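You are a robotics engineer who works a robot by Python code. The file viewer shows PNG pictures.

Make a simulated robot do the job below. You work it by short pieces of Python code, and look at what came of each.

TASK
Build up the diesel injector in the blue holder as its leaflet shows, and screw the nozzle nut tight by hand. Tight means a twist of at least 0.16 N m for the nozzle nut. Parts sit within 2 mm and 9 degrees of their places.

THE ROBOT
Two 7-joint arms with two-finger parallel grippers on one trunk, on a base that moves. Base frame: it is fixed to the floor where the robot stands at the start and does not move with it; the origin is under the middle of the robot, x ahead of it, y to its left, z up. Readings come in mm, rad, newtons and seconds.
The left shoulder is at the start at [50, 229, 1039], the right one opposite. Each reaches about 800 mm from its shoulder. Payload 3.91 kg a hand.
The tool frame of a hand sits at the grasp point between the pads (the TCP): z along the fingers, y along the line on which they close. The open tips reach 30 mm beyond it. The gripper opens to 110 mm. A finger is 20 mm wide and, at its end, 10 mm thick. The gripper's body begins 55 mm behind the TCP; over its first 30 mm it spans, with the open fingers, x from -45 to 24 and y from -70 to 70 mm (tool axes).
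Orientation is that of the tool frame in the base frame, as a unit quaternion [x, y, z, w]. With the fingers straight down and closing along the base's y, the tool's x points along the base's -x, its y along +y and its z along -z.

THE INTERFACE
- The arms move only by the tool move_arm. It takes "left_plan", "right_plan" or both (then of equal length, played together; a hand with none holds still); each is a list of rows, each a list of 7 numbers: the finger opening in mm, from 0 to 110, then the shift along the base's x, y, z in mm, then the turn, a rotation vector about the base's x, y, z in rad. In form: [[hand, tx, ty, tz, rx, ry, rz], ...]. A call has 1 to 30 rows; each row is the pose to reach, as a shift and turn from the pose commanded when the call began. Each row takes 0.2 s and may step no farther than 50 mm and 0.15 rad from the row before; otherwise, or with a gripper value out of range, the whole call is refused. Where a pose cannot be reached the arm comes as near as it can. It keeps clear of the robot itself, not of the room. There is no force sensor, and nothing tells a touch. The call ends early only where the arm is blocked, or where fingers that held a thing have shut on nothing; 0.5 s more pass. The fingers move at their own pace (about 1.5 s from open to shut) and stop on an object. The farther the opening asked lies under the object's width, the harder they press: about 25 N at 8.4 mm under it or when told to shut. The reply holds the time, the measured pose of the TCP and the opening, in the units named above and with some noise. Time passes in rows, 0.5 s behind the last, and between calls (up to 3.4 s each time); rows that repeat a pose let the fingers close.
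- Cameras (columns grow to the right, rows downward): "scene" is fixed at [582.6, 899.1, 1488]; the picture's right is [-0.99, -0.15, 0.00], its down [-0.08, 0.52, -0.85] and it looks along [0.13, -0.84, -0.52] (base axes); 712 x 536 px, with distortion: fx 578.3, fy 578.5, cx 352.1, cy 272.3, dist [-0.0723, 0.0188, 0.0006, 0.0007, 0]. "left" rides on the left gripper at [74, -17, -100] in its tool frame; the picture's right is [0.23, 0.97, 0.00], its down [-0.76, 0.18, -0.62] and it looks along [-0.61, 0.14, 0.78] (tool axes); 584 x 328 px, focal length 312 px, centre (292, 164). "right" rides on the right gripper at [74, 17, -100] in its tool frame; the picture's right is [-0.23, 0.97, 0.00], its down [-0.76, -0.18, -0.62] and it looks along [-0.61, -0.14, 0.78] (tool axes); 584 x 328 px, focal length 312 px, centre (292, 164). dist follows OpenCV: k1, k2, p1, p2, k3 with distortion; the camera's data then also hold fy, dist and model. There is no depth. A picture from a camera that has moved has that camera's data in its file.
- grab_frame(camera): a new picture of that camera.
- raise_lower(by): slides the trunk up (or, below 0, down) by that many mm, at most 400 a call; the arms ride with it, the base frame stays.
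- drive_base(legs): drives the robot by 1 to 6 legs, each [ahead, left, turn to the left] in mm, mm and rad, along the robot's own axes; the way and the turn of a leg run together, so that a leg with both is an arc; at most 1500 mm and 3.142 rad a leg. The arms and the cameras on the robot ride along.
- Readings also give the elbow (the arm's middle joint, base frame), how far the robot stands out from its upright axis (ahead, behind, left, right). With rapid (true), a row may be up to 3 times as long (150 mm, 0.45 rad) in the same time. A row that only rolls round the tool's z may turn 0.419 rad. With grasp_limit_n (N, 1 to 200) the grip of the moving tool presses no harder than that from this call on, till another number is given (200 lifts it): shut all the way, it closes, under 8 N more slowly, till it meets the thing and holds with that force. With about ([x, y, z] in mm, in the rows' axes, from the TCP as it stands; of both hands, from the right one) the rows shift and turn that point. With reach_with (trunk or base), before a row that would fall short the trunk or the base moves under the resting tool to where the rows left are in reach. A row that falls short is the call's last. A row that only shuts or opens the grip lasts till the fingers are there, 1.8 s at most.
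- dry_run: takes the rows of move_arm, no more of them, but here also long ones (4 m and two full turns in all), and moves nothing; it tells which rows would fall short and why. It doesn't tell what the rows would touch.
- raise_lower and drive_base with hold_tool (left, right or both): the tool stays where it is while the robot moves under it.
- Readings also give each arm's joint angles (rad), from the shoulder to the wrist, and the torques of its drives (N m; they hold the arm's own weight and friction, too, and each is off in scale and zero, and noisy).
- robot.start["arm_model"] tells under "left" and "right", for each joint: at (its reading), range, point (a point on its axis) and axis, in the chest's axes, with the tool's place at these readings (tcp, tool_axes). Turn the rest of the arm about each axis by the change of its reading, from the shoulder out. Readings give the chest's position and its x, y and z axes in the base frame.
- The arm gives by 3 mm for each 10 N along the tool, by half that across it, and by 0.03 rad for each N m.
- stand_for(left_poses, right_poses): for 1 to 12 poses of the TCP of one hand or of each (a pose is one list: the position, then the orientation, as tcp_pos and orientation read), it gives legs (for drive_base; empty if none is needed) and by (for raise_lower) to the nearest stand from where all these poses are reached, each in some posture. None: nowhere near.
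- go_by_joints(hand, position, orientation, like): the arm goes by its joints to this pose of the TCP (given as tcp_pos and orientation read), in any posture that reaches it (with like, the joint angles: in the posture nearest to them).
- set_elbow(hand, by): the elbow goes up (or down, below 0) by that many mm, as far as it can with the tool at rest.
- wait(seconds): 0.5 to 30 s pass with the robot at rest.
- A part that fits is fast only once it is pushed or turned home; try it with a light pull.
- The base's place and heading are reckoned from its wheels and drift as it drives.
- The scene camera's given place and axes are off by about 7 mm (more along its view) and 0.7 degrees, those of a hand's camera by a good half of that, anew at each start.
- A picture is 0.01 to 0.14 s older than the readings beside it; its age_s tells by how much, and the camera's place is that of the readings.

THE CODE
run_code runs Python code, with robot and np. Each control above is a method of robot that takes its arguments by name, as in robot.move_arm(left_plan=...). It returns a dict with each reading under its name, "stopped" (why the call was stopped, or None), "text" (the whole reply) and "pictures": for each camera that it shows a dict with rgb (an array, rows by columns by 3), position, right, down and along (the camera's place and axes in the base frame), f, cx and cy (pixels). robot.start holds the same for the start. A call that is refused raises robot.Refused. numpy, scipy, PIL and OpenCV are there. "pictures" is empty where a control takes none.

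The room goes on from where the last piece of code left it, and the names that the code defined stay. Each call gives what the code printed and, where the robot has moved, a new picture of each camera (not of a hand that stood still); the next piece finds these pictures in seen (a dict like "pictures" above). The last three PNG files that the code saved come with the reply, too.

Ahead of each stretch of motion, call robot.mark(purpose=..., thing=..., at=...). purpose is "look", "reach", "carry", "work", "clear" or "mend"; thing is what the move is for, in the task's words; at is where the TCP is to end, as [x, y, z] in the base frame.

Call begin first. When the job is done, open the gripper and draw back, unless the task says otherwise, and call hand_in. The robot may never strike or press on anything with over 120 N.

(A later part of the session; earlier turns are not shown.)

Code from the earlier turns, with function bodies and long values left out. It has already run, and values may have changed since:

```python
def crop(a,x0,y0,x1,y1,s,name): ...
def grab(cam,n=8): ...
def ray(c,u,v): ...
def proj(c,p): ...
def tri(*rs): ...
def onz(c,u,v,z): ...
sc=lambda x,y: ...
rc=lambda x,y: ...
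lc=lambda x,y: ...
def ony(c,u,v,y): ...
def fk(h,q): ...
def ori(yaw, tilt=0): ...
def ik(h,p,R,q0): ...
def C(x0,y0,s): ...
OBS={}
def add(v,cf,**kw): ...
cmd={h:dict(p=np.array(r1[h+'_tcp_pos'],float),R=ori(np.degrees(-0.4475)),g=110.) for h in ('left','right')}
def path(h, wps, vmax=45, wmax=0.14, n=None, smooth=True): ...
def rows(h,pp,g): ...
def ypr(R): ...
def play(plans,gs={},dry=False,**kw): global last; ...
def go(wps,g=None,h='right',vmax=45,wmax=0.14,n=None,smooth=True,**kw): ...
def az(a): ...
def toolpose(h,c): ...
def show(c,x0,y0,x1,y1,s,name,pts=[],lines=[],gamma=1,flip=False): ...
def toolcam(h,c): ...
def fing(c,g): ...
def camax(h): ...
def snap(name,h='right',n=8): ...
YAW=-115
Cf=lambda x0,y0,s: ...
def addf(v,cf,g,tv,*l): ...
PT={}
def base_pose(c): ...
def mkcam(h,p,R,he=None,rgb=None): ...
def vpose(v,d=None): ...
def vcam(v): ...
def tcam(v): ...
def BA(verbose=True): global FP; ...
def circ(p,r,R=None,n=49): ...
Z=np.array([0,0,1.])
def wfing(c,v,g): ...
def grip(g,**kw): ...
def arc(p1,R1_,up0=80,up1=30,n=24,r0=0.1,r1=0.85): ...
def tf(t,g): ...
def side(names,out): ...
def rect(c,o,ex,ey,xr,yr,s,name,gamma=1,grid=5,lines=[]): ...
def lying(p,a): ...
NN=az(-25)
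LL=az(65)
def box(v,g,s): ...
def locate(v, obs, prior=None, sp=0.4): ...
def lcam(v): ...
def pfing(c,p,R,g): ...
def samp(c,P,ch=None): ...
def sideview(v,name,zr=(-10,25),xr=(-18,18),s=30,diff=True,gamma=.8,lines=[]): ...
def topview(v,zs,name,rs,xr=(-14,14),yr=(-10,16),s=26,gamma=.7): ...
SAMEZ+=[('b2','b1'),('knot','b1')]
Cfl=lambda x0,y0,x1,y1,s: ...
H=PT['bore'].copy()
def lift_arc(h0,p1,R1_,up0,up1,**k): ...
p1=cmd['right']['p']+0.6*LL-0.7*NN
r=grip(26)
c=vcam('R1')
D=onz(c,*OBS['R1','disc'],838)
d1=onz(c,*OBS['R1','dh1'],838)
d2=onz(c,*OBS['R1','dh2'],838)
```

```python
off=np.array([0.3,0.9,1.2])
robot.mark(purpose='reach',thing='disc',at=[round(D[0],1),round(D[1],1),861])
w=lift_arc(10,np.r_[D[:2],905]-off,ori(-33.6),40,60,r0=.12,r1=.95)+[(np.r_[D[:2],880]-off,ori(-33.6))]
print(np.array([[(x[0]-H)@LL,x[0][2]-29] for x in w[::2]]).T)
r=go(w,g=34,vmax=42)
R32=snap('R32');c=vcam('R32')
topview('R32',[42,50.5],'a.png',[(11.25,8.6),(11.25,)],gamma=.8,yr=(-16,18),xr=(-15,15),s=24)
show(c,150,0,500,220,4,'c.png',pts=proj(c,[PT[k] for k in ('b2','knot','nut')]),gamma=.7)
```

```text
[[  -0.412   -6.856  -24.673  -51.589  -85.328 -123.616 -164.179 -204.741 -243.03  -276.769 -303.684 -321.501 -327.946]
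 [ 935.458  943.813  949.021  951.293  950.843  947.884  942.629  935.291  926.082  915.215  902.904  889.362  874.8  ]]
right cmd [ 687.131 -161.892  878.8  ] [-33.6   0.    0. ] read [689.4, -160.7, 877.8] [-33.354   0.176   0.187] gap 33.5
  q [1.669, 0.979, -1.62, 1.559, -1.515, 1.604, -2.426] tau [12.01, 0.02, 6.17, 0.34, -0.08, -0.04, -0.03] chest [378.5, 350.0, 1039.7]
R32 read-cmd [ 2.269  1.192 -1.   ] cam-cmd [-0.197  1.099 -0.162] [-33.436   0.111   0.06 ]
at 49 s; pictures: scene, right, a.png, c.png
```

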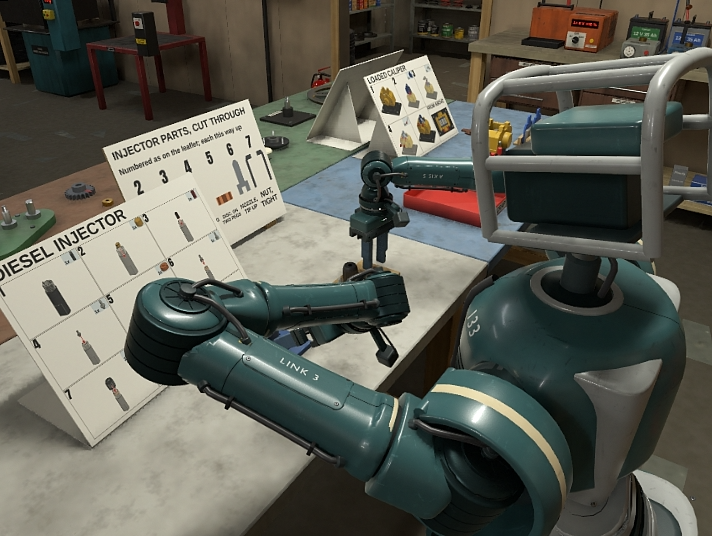

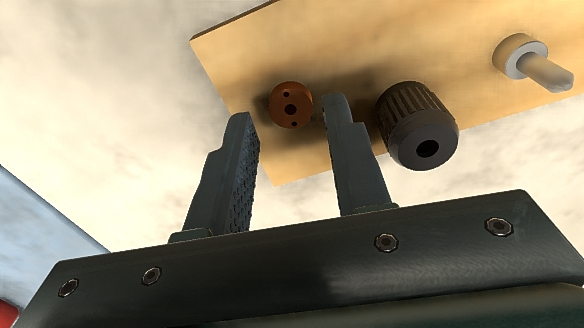

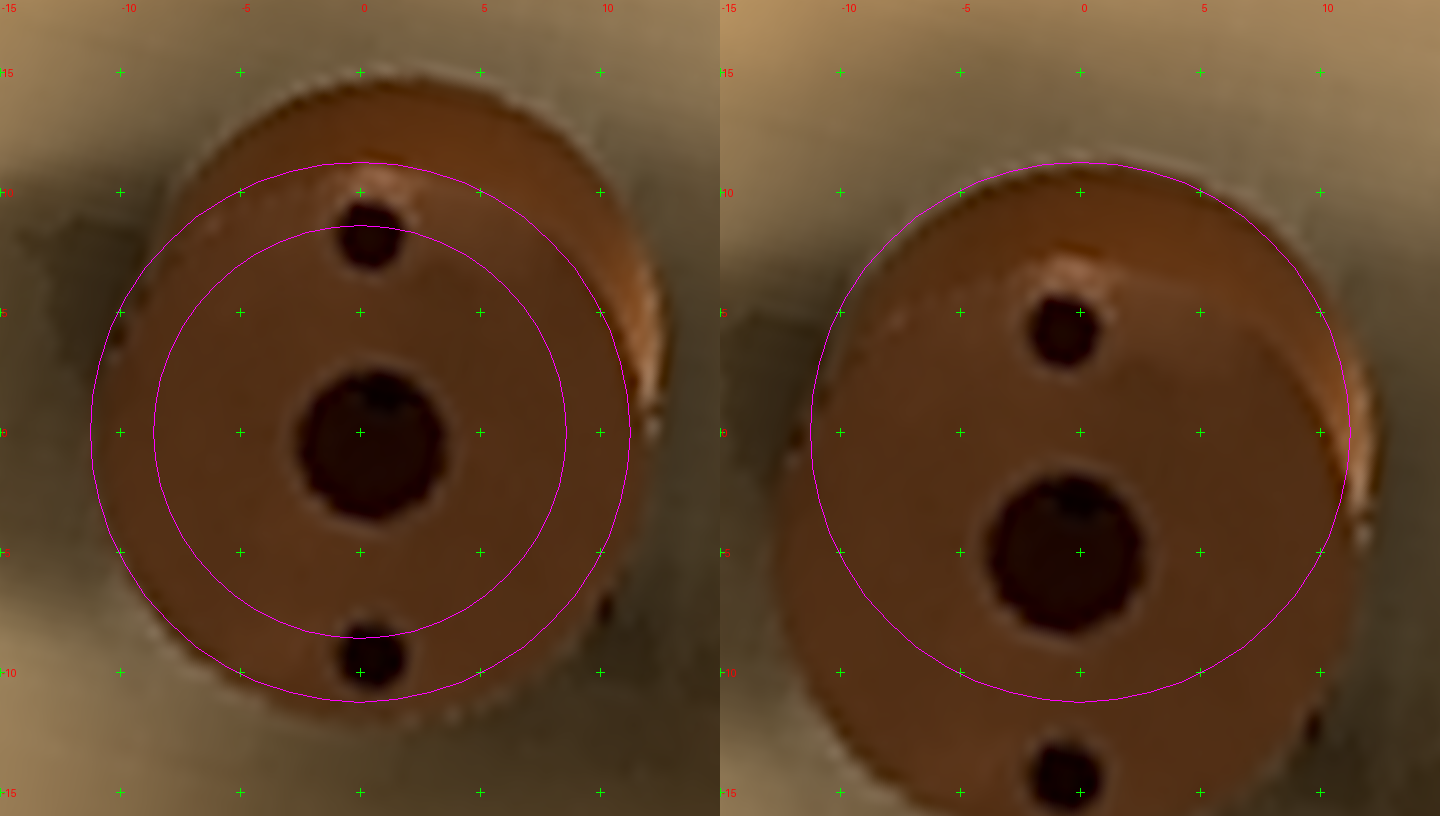

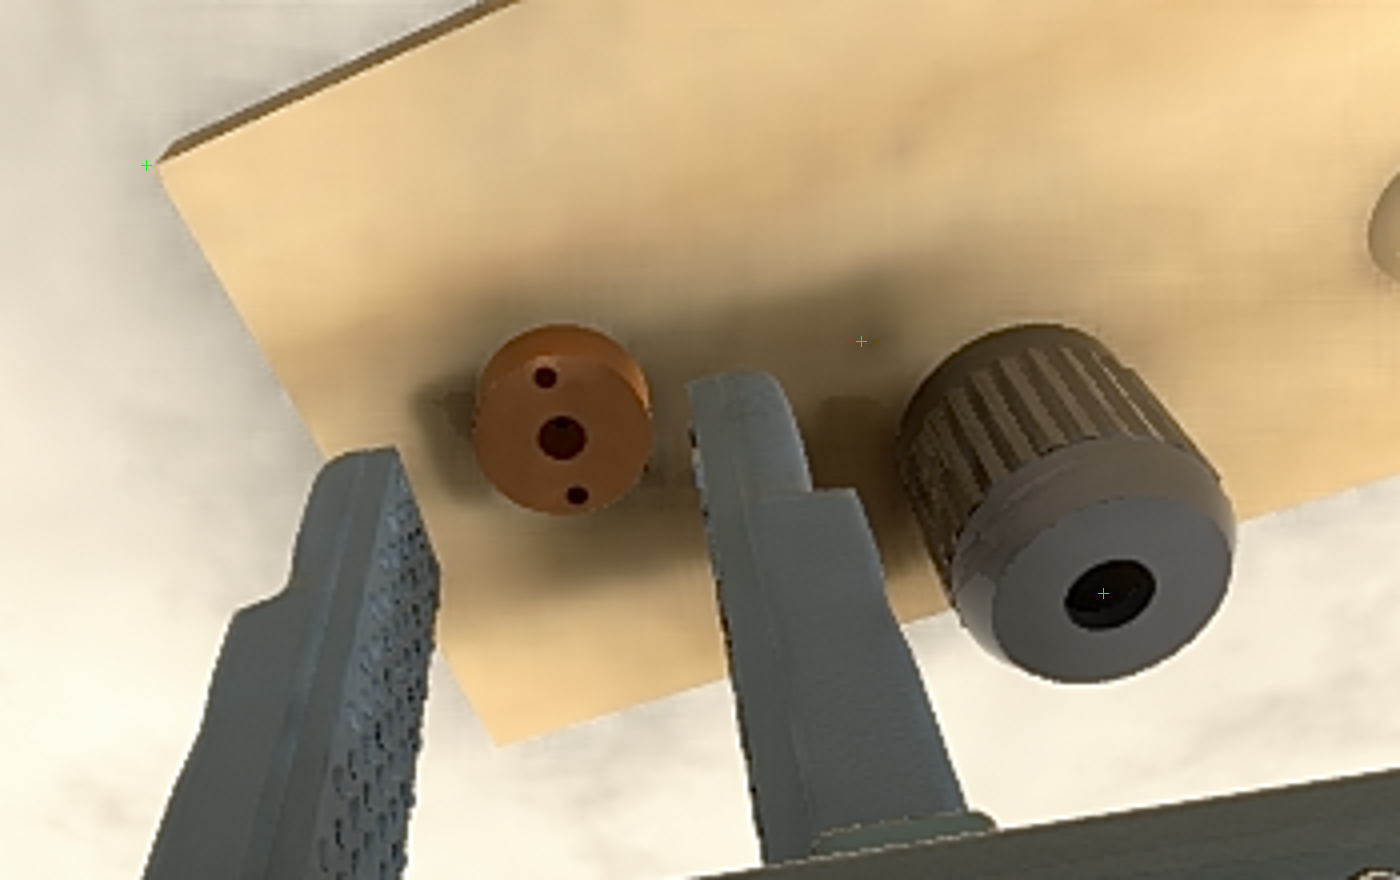

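```python
add('R32',C(150,0,4),b2=(155,165),b3=(498,747),disc=(562,438),dh1=(545,377),dh2=(577,496),nut=(1110,595))
SAMEZ+=[('b3','b2'),('disc','dh1'),('disc','dh2')]
BA(False);H=PT['bore'].copy();LP=vpose('L3');LBG=lcam('L3')
p,R=vpose('R32');off=p-cmd['right']['p'];print(off,ypr(R),[R.inv().apply(PT[k]-p) for k in ('disc','dh1','dh2','b2','b3')],PT['disc'],PT['nut'],PT['b2'],H)
ZB=PT['b2'][2]
tgt=np.r_[PT['disc'][:2],ZB+30.7]
r=go([(tgt-off+8*Z,ori(-33.6)),(tgt-off,ori(-33.6))],g=30,vmax=8)
R33=snap('R33')
topview('R33',[22.7,30.7],'a.png',[(11.25,8.6),(11.25,)],gamma=.7,yr=(-16,18),xr=(-15,15),s=24)
```

```text
[ 0.69   0.869 -0.502] [-33.389   0.13    0.097] [array([ 1.775,  1.016, 37.761]), array([10.302,  0.92 , 37.781]), array([-6.875,  0.984, 37.741]), array([ 41.671, -38.456,  48.465]), array([-56.609, -23.485,  48.268])] [ 686.862 -159.097  840.543] [ 733.602 -120.639  868.233] [ 631.818 -170.07   829.862] [834.705 131.208 919.593]
right cmd [ 686.172 -159.966  861.064] [-33.6   0.    0. ] read [686.2, -159.8, 861.3] [-33.607   0.143   0.077] gap 29.6
  q [1.637, 0.984, -1.628, 1.574, -1.532, 1.569, -2.416] tau [11.55, -0.09, 6.12, 0.12, -0.02, -0.02, -0.03] chest [378.6, 350.0, 1039.6]
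R33 read-cmd [0.028 0.166 0.236] cam-cmd [1.292 0.251 0.307] [-33.465  -0.011   0.144]
at 50 s; pictures: scene, right, a.png
```

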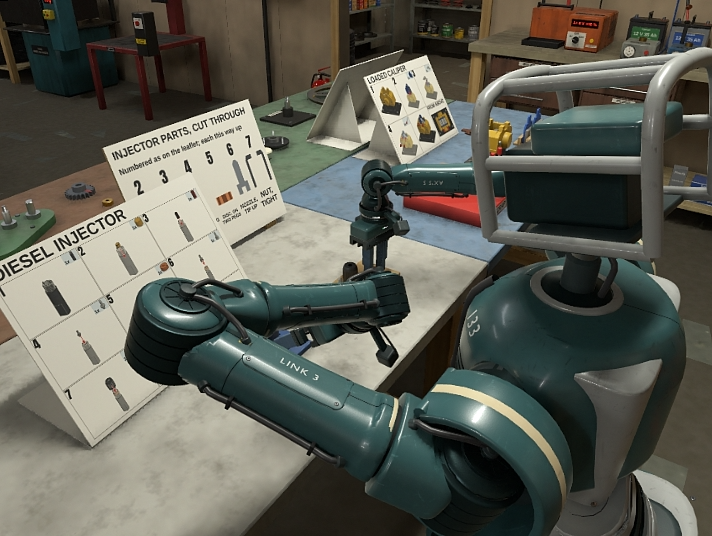

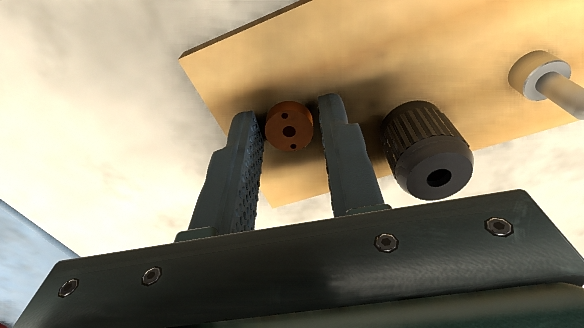

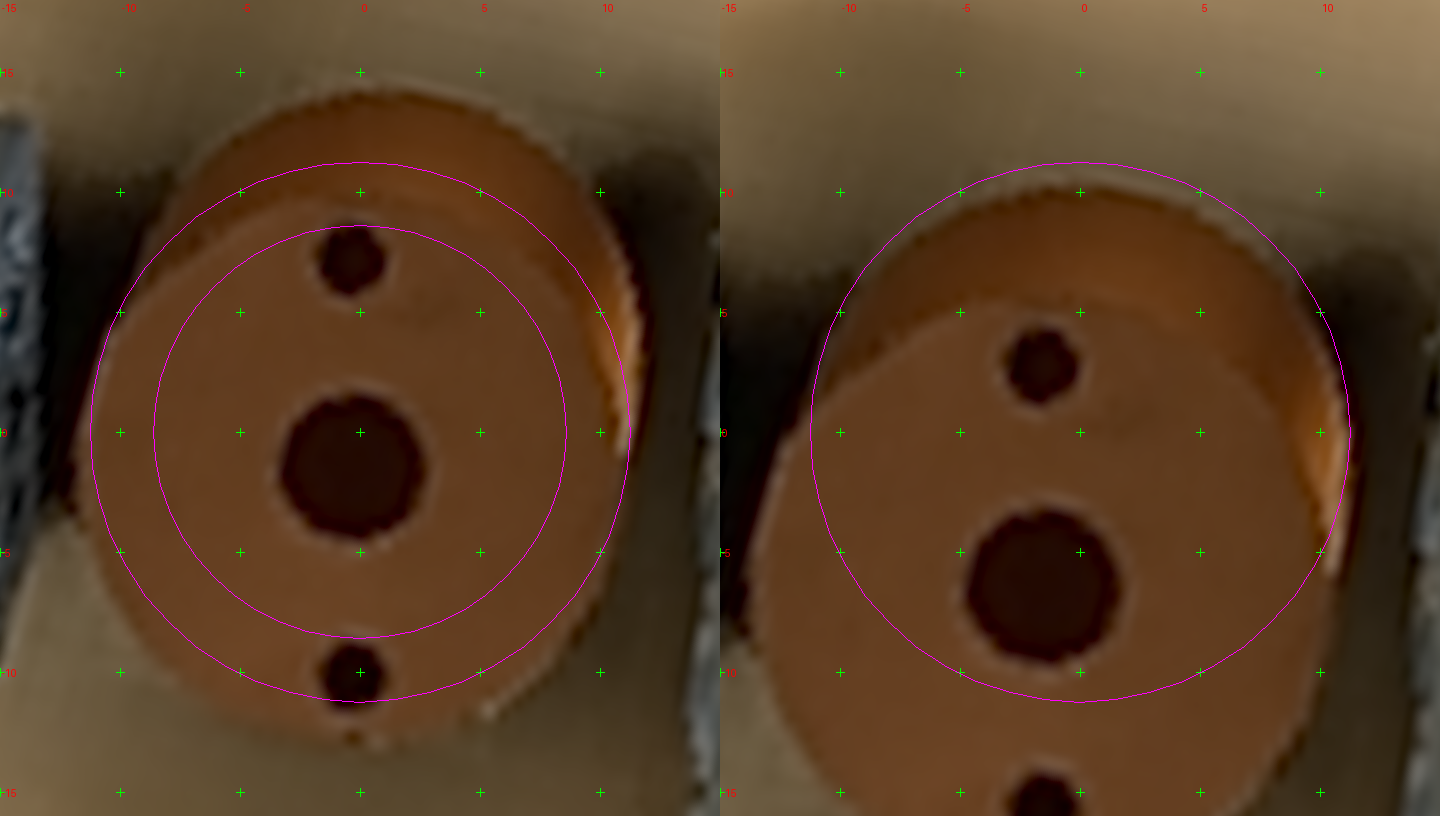

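```python
r=grip(20.3);Rc=cmd['right']['R']
R34=snap('R34')
robot.mark(purpose='carry',thing='disc',at=(H+31*Z).round(1).tolist())
r=go([(cmd['right']['p']+4*Z,Rc)],n=2)
R35=snap('R35')
for v in ('R34','R35'): topview(v,[22],f'/tmp/w/{v}.bmp',[(11.25,8.6)],gamma=.7,yr=(-16,18),xr=(-15,15),s=24)
side(['/tmp/w/R34.bmp','/tmp/w/R35.bmp'],'a.png')
```

```text
right cmd [ 686.172 -159.966  861.064] [-33.6   0.    0. ] read [686.1, -159.9, 861.2] [-33.607   0.143   0.077] gap 22.5
  q [1.637, 0.984, -1.628, 1.574, -1.532, 1.567, -2.416] tau [11.89, -0.18, 6.49, -0.06, 0.04, 0.01, -0.05] chest [378.6, 350.0, 1039.6]
R34 read-cmd [-0.072  0.066  0.136] cam-cmd [1.198 0.249 0.211] [-33.462  -0.014   0.142]
right cmd [ 686.172 -159.966  865.064] [-33.6   0.    0. ] read [686.6, -159.2, 865.2] [-33.464   0.143   0.077] gap 22.5
  q [1.642, 0.984, -1.623, 1.574, -1.529, 1.578, -2.416] tau [12.53, 0.1, 6.69, -0.16, 0.03, 0.13, 0.03] chest [378.6, 350.0, 1039.6]
R35 read-cmd [0.428 0.766 0.136] cam-cmd [-0.269  0.781  0.656] [-33.498   0.134   0.021]
at 51 s; pictures: scene, right, a.png
```

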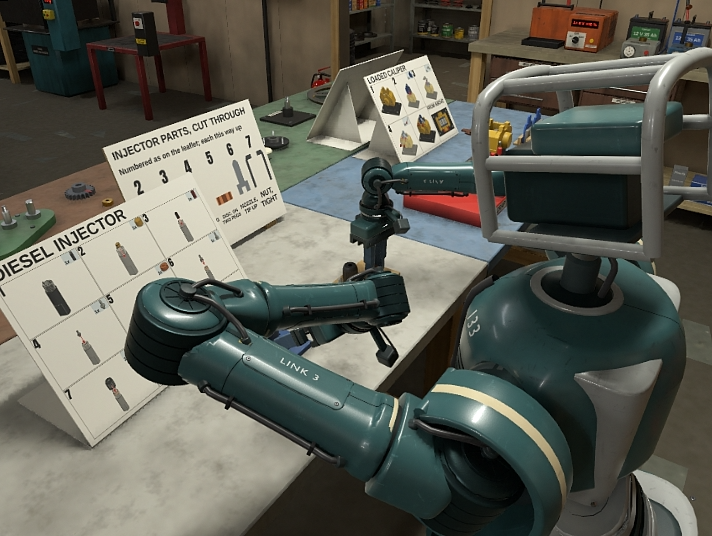

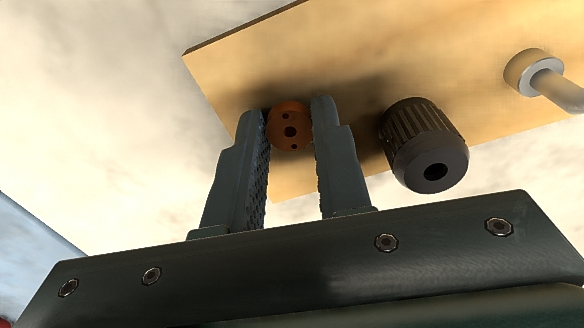

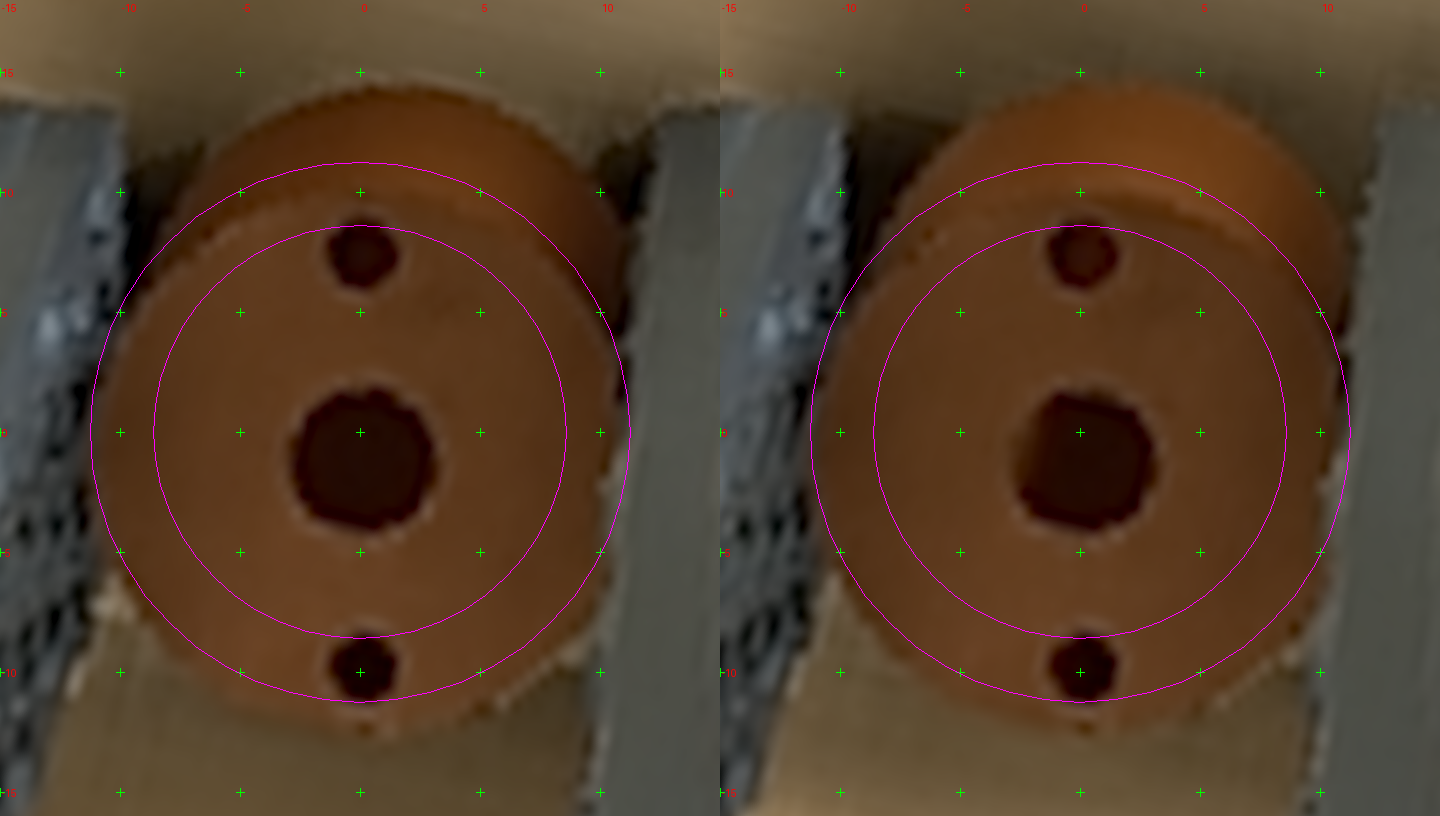

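```python
BORE_CMD=np.array([834.5,130.3,918.9])
w=lift_arc(30,BORE_CMD+53*Z+1.0*LL,ori(YAW),70,45,r0=.03,r1=.88)
print(np.array([[(x[0]-H)@LL,x[0][2]-31] for x in w[::2]]).T)
r=go(w,vmax=32);print(r['time_s'])
R36=snap('R36');L36=snap('L36','left')
sideview('L36','a.png',xr=(-15,15),zr=(-6,34),s=24)
topview('R36',[53,22],'b.png',[(6.3,10.5),(11.25,8.6)],gamma=.7,yr=(-14,16))
```

```text
[[-326.666 -320.237 -302.462 -275.611 -241.952 -203.754 -163.288 -122.822  -84.624  -50.965  -24.114   -6.339    0.09 ]
 [ 864.064  881.14   897.186  911.929  925.096  936.413  945.607  952.406  956.535  957.723  955.695  950.178  940.9  ]]
right cmd [834.923 131.206 971.9  ] [-115.    0.    0.] read [835.0, 132.1, 970.8] [-114.908    0.097    0.062] gap 22.5
  q [1.859, 0.14, -1.613, 1.208, -1.304, 1.667, -0.508] tau [14.73, 1.39, 6.01, -0.86, -0.05, -0.08, 0.0] chest [378.6, 350.1, 1040.0]
54.9
R36 read-cmd [ 0.077  0.894 -1.1  ] cam-cmd [-1.95   2.036  0.358] [-114.898    0.102    0.035]
L36 read-cmd [-1.437  1.1   -0.9  ] cam-cmd [-2.206  0.421 -1.169] [-38.1   -49.833   0.006]
at 55 s; pictures: scene, right, a.png, b.png
```

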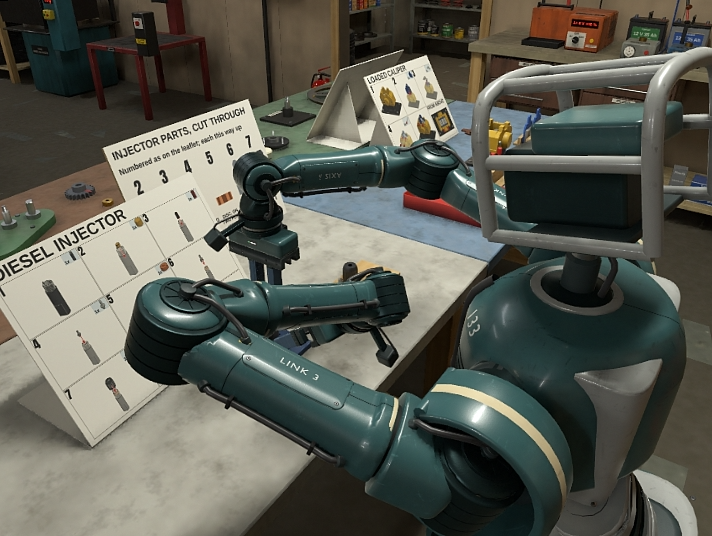

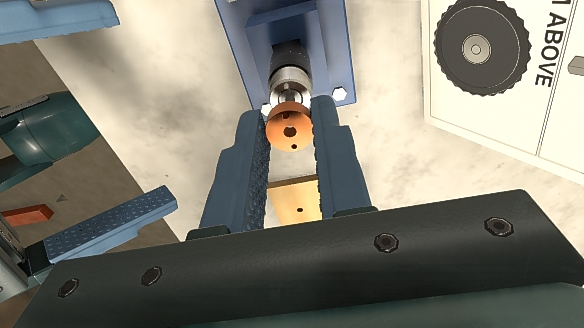

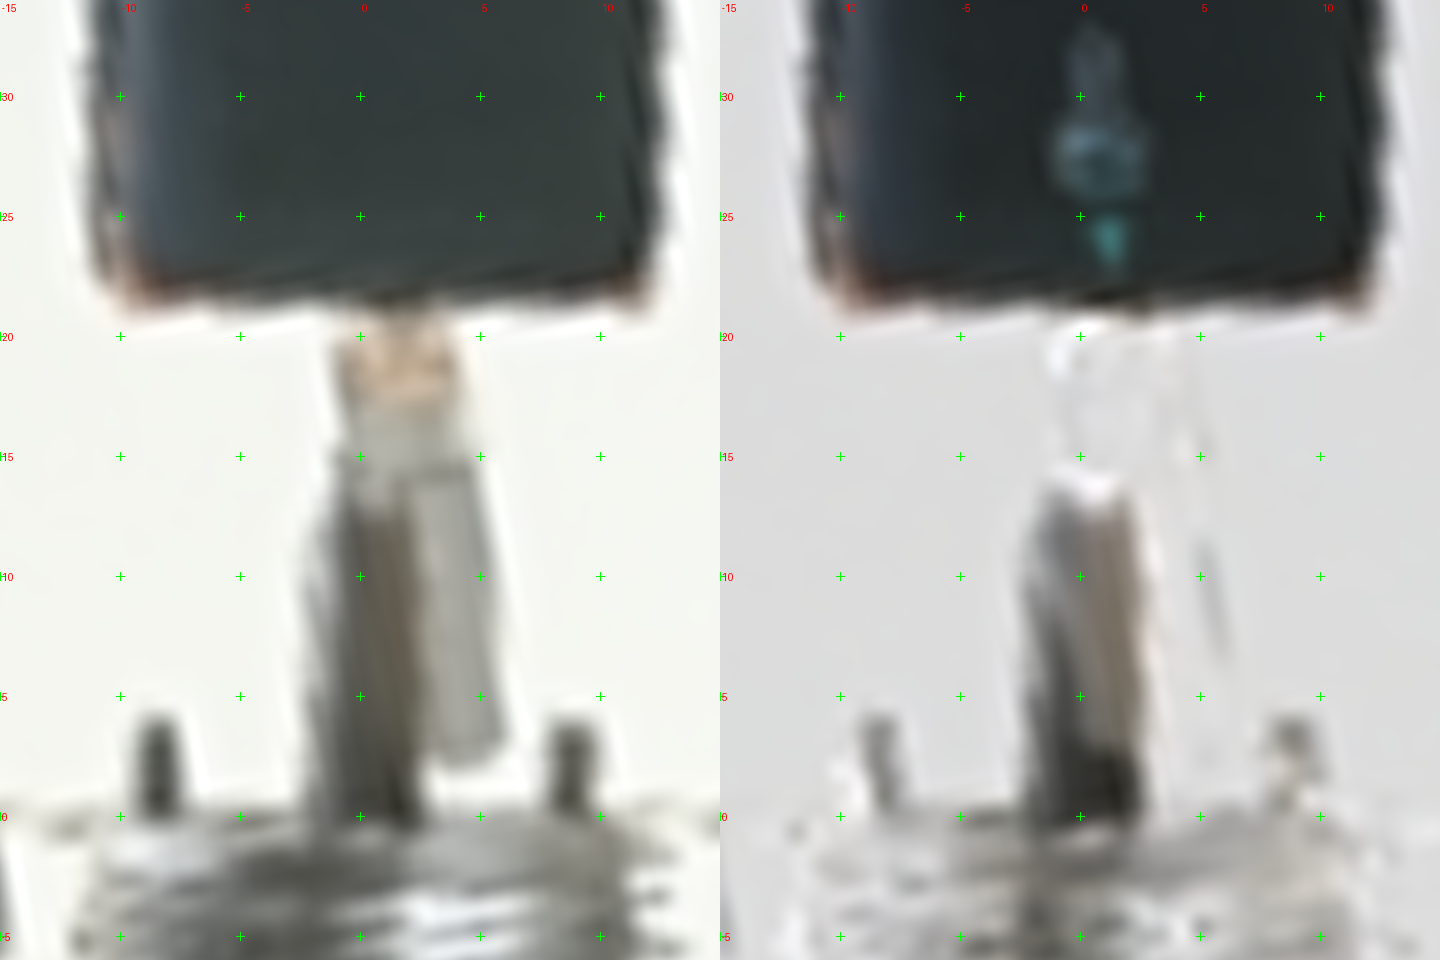

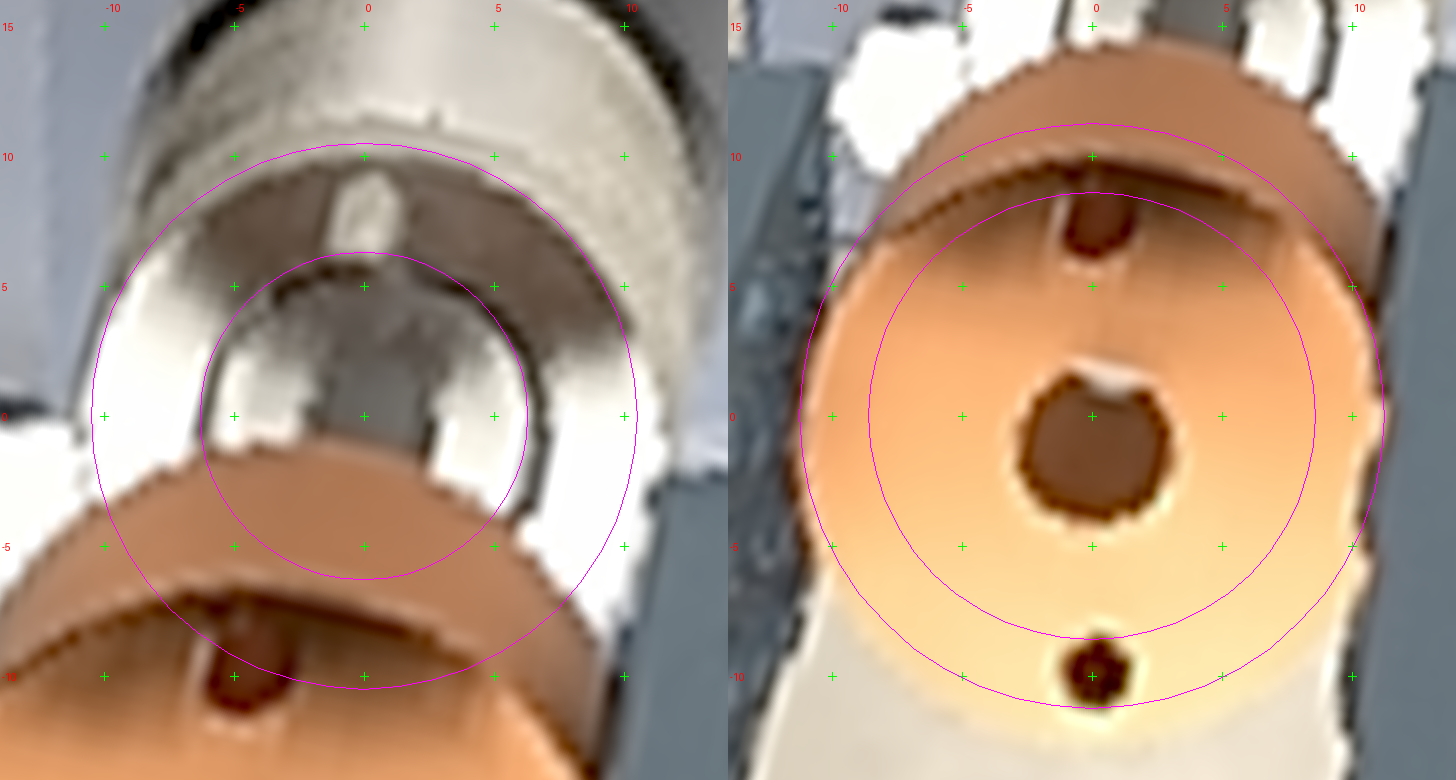

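```python
p1=cmd['right']['p']+0.8*LL+0.3*NN
r=play({'right':[(p1-d*Z,ori(YAW)) for d in (2,5,8,11,13.8,15.5)]});print(r['time_s'])
R37=snap('R37');L37=snap('L37','left')
sideview('L37','a.png',xr=(-15,15),zr=(-6,18),s=24)
topview('R37',[36.4,22],'b.png',[(6.3,10.5),(11.25,8.6)],gamma=.7,yr=(-14,18))
```

```text
right cmd [835.533 131.805 956.4  ] [-115.    0.    0.] read [836.1, 133.8, 957.0] [-114.908    0.035    0.158] gap 22.5
  q [1.836, 0.141, -1.625, 1.222, -1.319, 1.642, -0.501] tau [13.9, 1.67, 5.65, -1.06, -0.08, -0.1, -0.04] chest [378.6, 350.0, 1040.0]
56.4
R37 read-cmd [0.567 1.995 0.6  ] cam-cmd [-0.137  0.956  2.736] [-114.96    0.23    0.22]
L37 read-cmd [-1.437  1.1   -0.9  ] cam-cmd [-2.1    0.433 -1.17 ] [-38.093 -49.833   0.006]
at 56 s; pictures: scene, right, a.png, b.png
```

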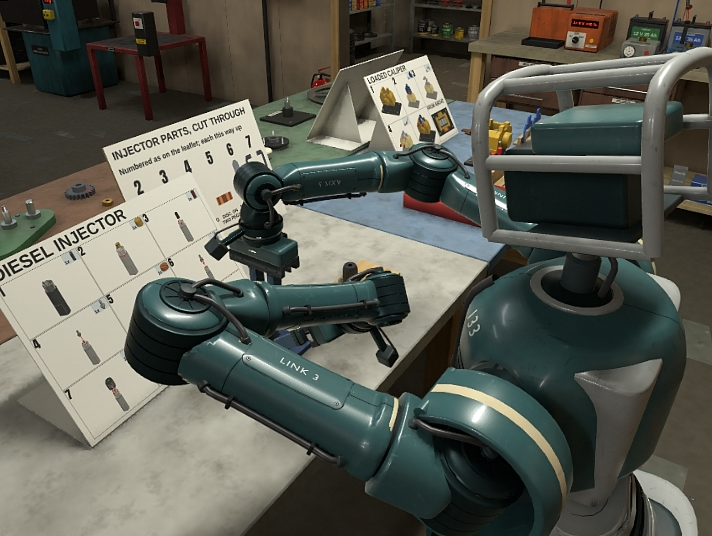

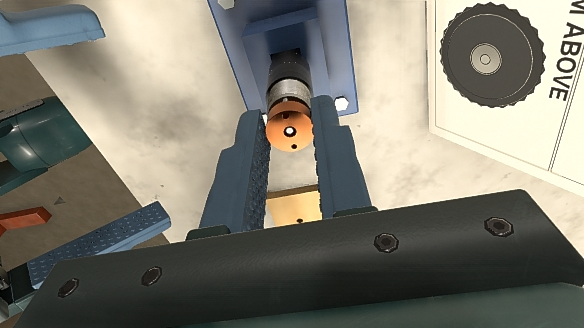

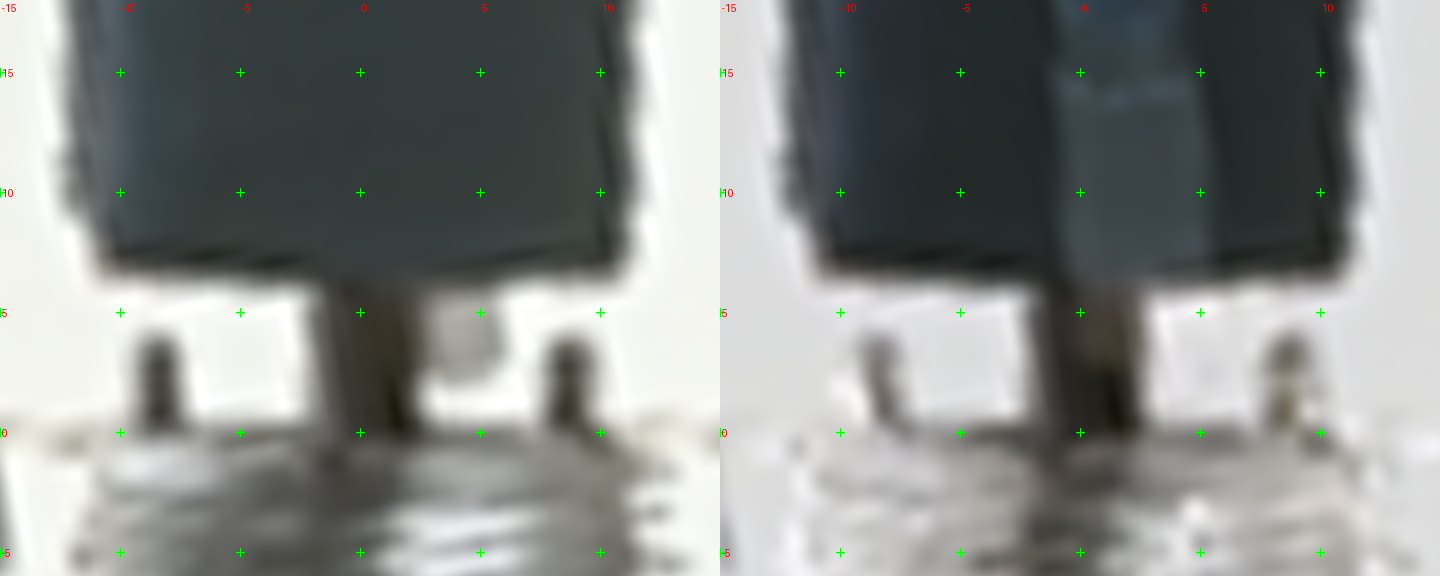

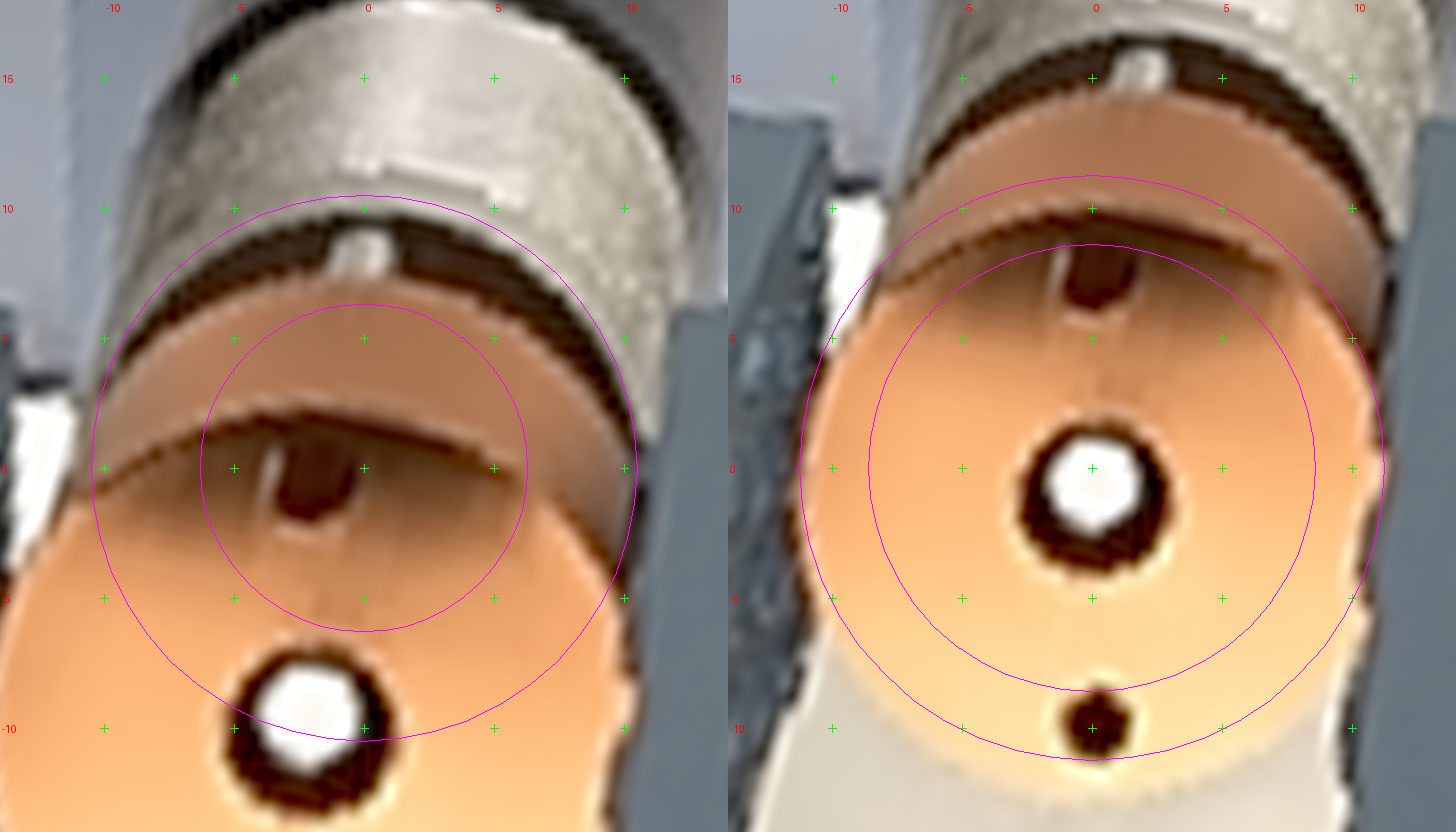

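```python
p1=cmd['right']['p'].copy()
r=play({'right':[(p1-d*Z,ori(YAW)) for d in (1.5,3,4.5,5.8,6.8)]});print(r['time_s'])
R38=snap('R38');L38=snap('L38','left')
sideview('L38','a.png',xr=(-15,15),zr=(-6,18),s=24)
topview('R38',[30.6,22],'b.png',[(6.3,10.5),(11.25,8.6)],gamma=.7,yr=(-14,18))
```

```text
right cmd [835.533 131.805 949.6  ] [-115.    0.    0.] read [836.2, 132.5, 950.5] [-114.908    0.097    0.062] gap 22.5
  q [1.826, 0.145, -1.63, 1.23, -1.326, 1.63, -0.497] tau [14.62, 1.5, 5.41, -0.68, -0.04, 0.02, 0.03] chest [378.5, 350.0, 1040.0]
57.7
R38 read-cmd [0.667 0.695 0.9  ] cam-cmd [-0.296  1.36   1.662] [-114.868    0.233    0.12 ]
L38 read-cmd [-1.537  1.1   -0.9  ] cam-cmd [-2.206  0.421 -1.169] [-38.1   -49.833   0.006]
at 58 s; pictures: scene, right, a.png, b.png
```

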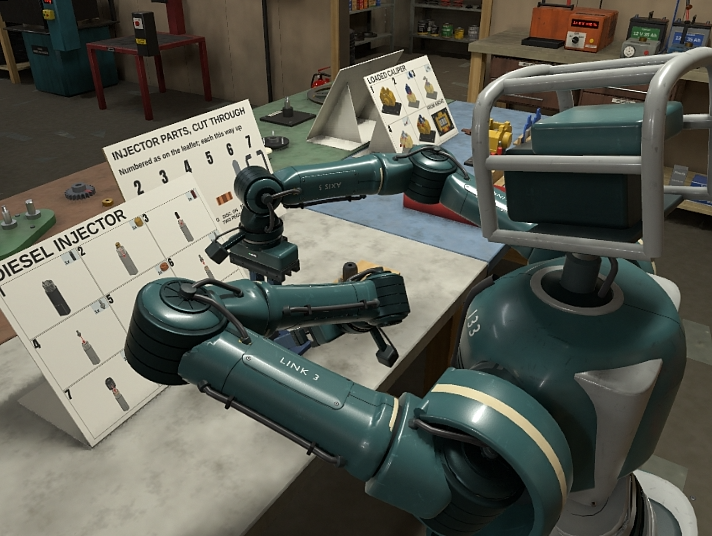

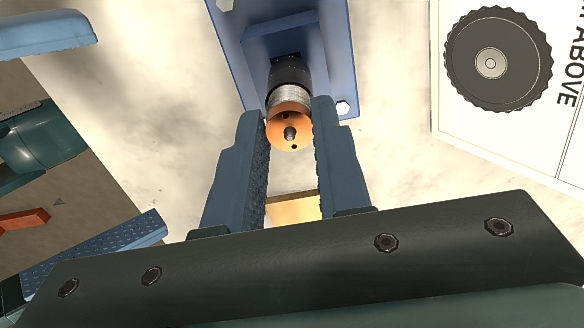

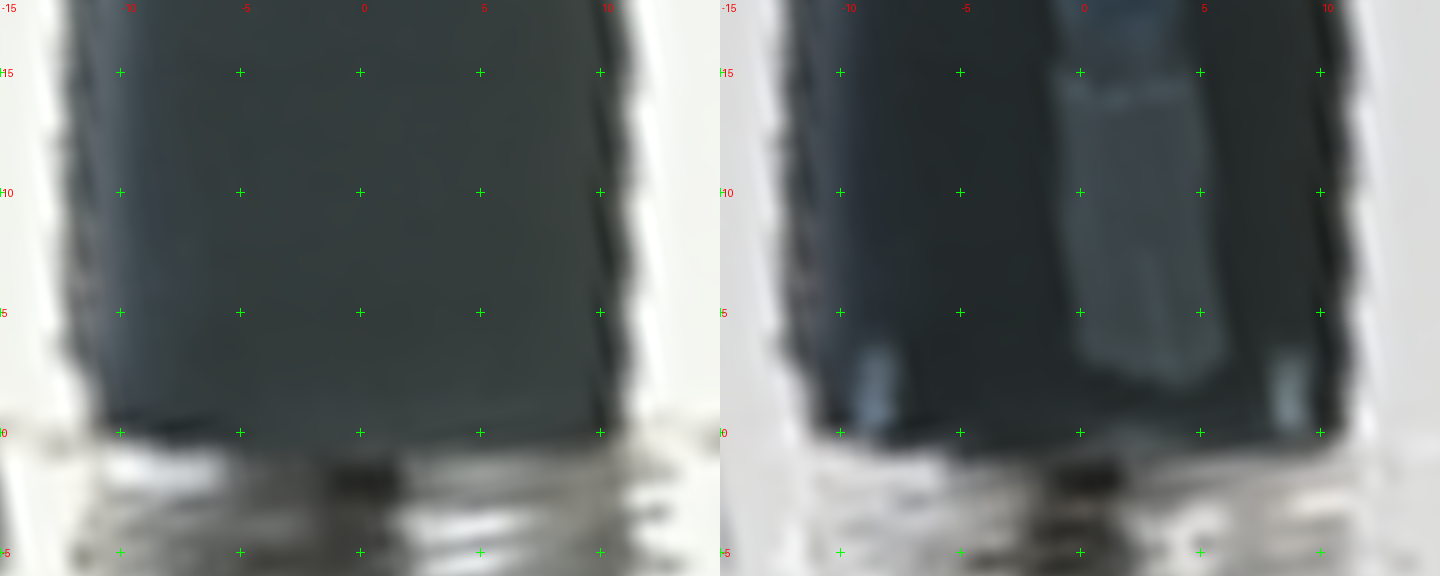

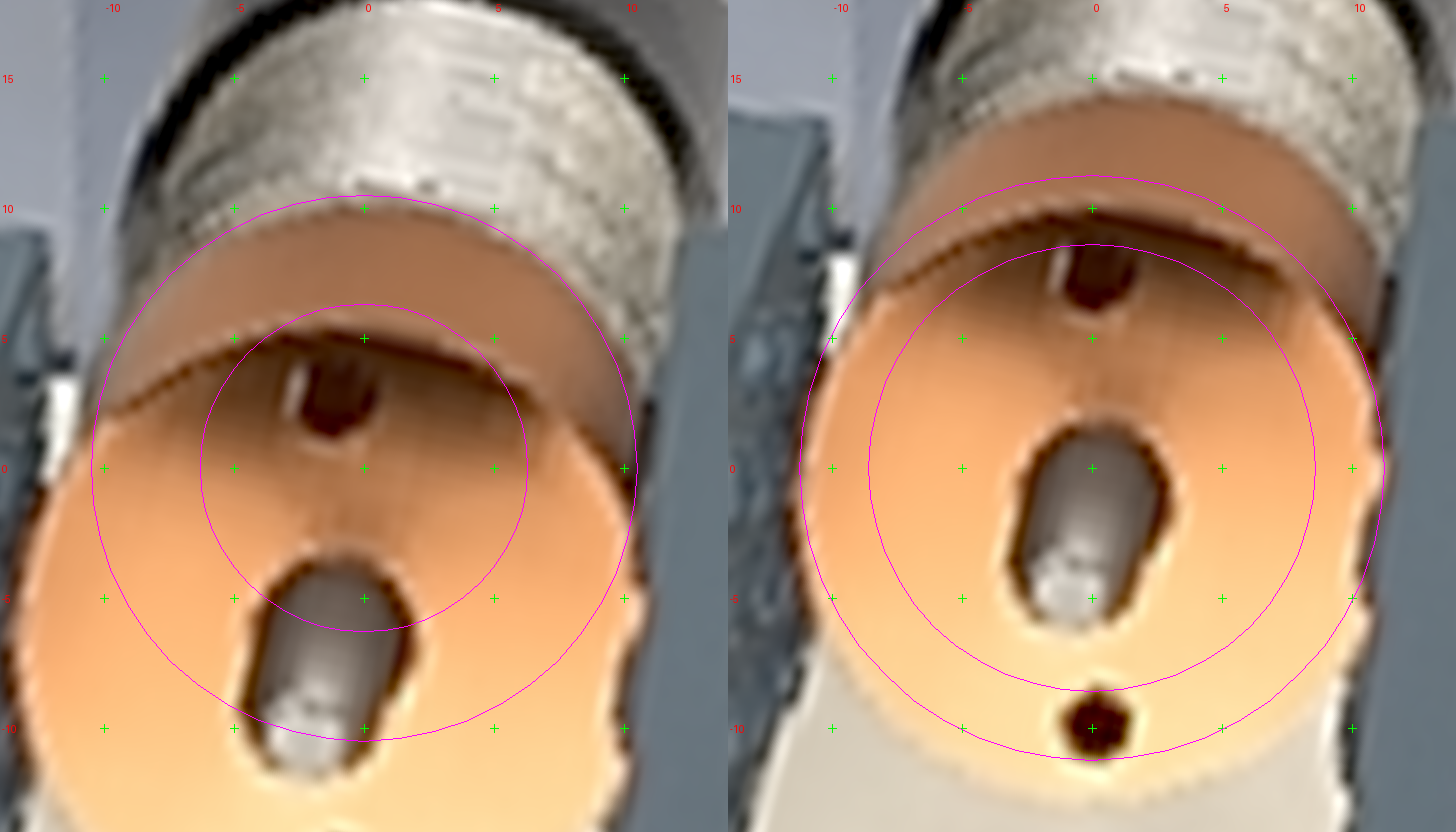

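```python
BORE_CMD=cmd['right']['p']-1.0*LL-30.6*Z;print(BORE_CMD)
robot.mark(purpose='clear',thing='disc',at=(H+31*Z).round(1).tolist())
r=grip(30)
R39=snap('R39')
off=np.array([0.0,1.0,0.6]);NZ=PT['noz'].copy();print(NZ)
tgt=np.r_[NZ[:2],ZB+14+30]
robot.mark(purpose='reach',thing='nozzle',at=tgt.round(1).tolist())
w=lift_arc(14,tgt-off+30*Z,ori(YAW),35,60)+[(tgt-off,ori(YAW))]
print(np.array([[(x[0]-H)@LL,x[0][2]-29] for x in w[::2]]).T)
pp=path('right',w,38);n=len(pp)
r=play({'right':pp},{'right':[30]*3+[20]*(n-3)})
R40=snap('R40');L40=snap('L40','left')
sideview('L40','a.png',xr=(-15,15),zr=(-8,18),s=24)
topview('R40',[33,5.5],'b.png',[(8.75,4.5),(1.5,)],gamma=.7,yr=(-14,18))
```

```text
[835.11  130.898 919.   ]
right cmd [835.533 131.805 949.6  ] [-115.    0.    0.] read [836.3, 132.5, 950.4] [-114.908    0.097    0.062] gap 29.6
  q [1.826, 0.145, -1.63, 1.23, -1.326, 1.63, -0.497] tau [14.94, 1.45, 5.69, -0.86, -0.07, -0.02, 0.01] chest [378.6, 350.0, 1040.0]
R39 read-cmd [0.767 0.695 0.8  ] cam-cmd [-0.32   1.374  1.665] [-114.879    0.233    0.113]
[746.779 -67.745 868.394]
[[   0.89    -3.424  -15.352  -33.37   -55.957  -81.589 -108.744 -135.899 -161.531 -184.117 -202.136 -214.064 -218.378]
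 [ 934.6    941.911  946.45   948.375  947.846  945.02   940.056  933.113  924.35   913.924  901.995  888.722  874.262]]
right cmd [746.779 -68.745 873.262] [-115.    0.    0.] read [744.7, -69.7, 874.0] [-114.908    0.097    0.062] gap 19.6
  q [1.73, 0.731, -1.726, 1.553, -1.45, 1.525, -0.777] tau [13.22, -0.36, 6.58, 0.21, -0.06, 0.0, 0.07] chest [378.6, 349.9, 1039.8]
R40 read-cmd [-2.079 -0.955  0.738] cam-cmd [-3.167 -0.334  1.444] [-114.826    0.012   -0.073]
L40 read-cmd [-1.437  0.9   -0.9  ] cam-cmd [-2.099  0.336 -1.183] [-38.101 -49.826   0.017]
at 61 s; pictures: scene, right, a.png, b.png
```

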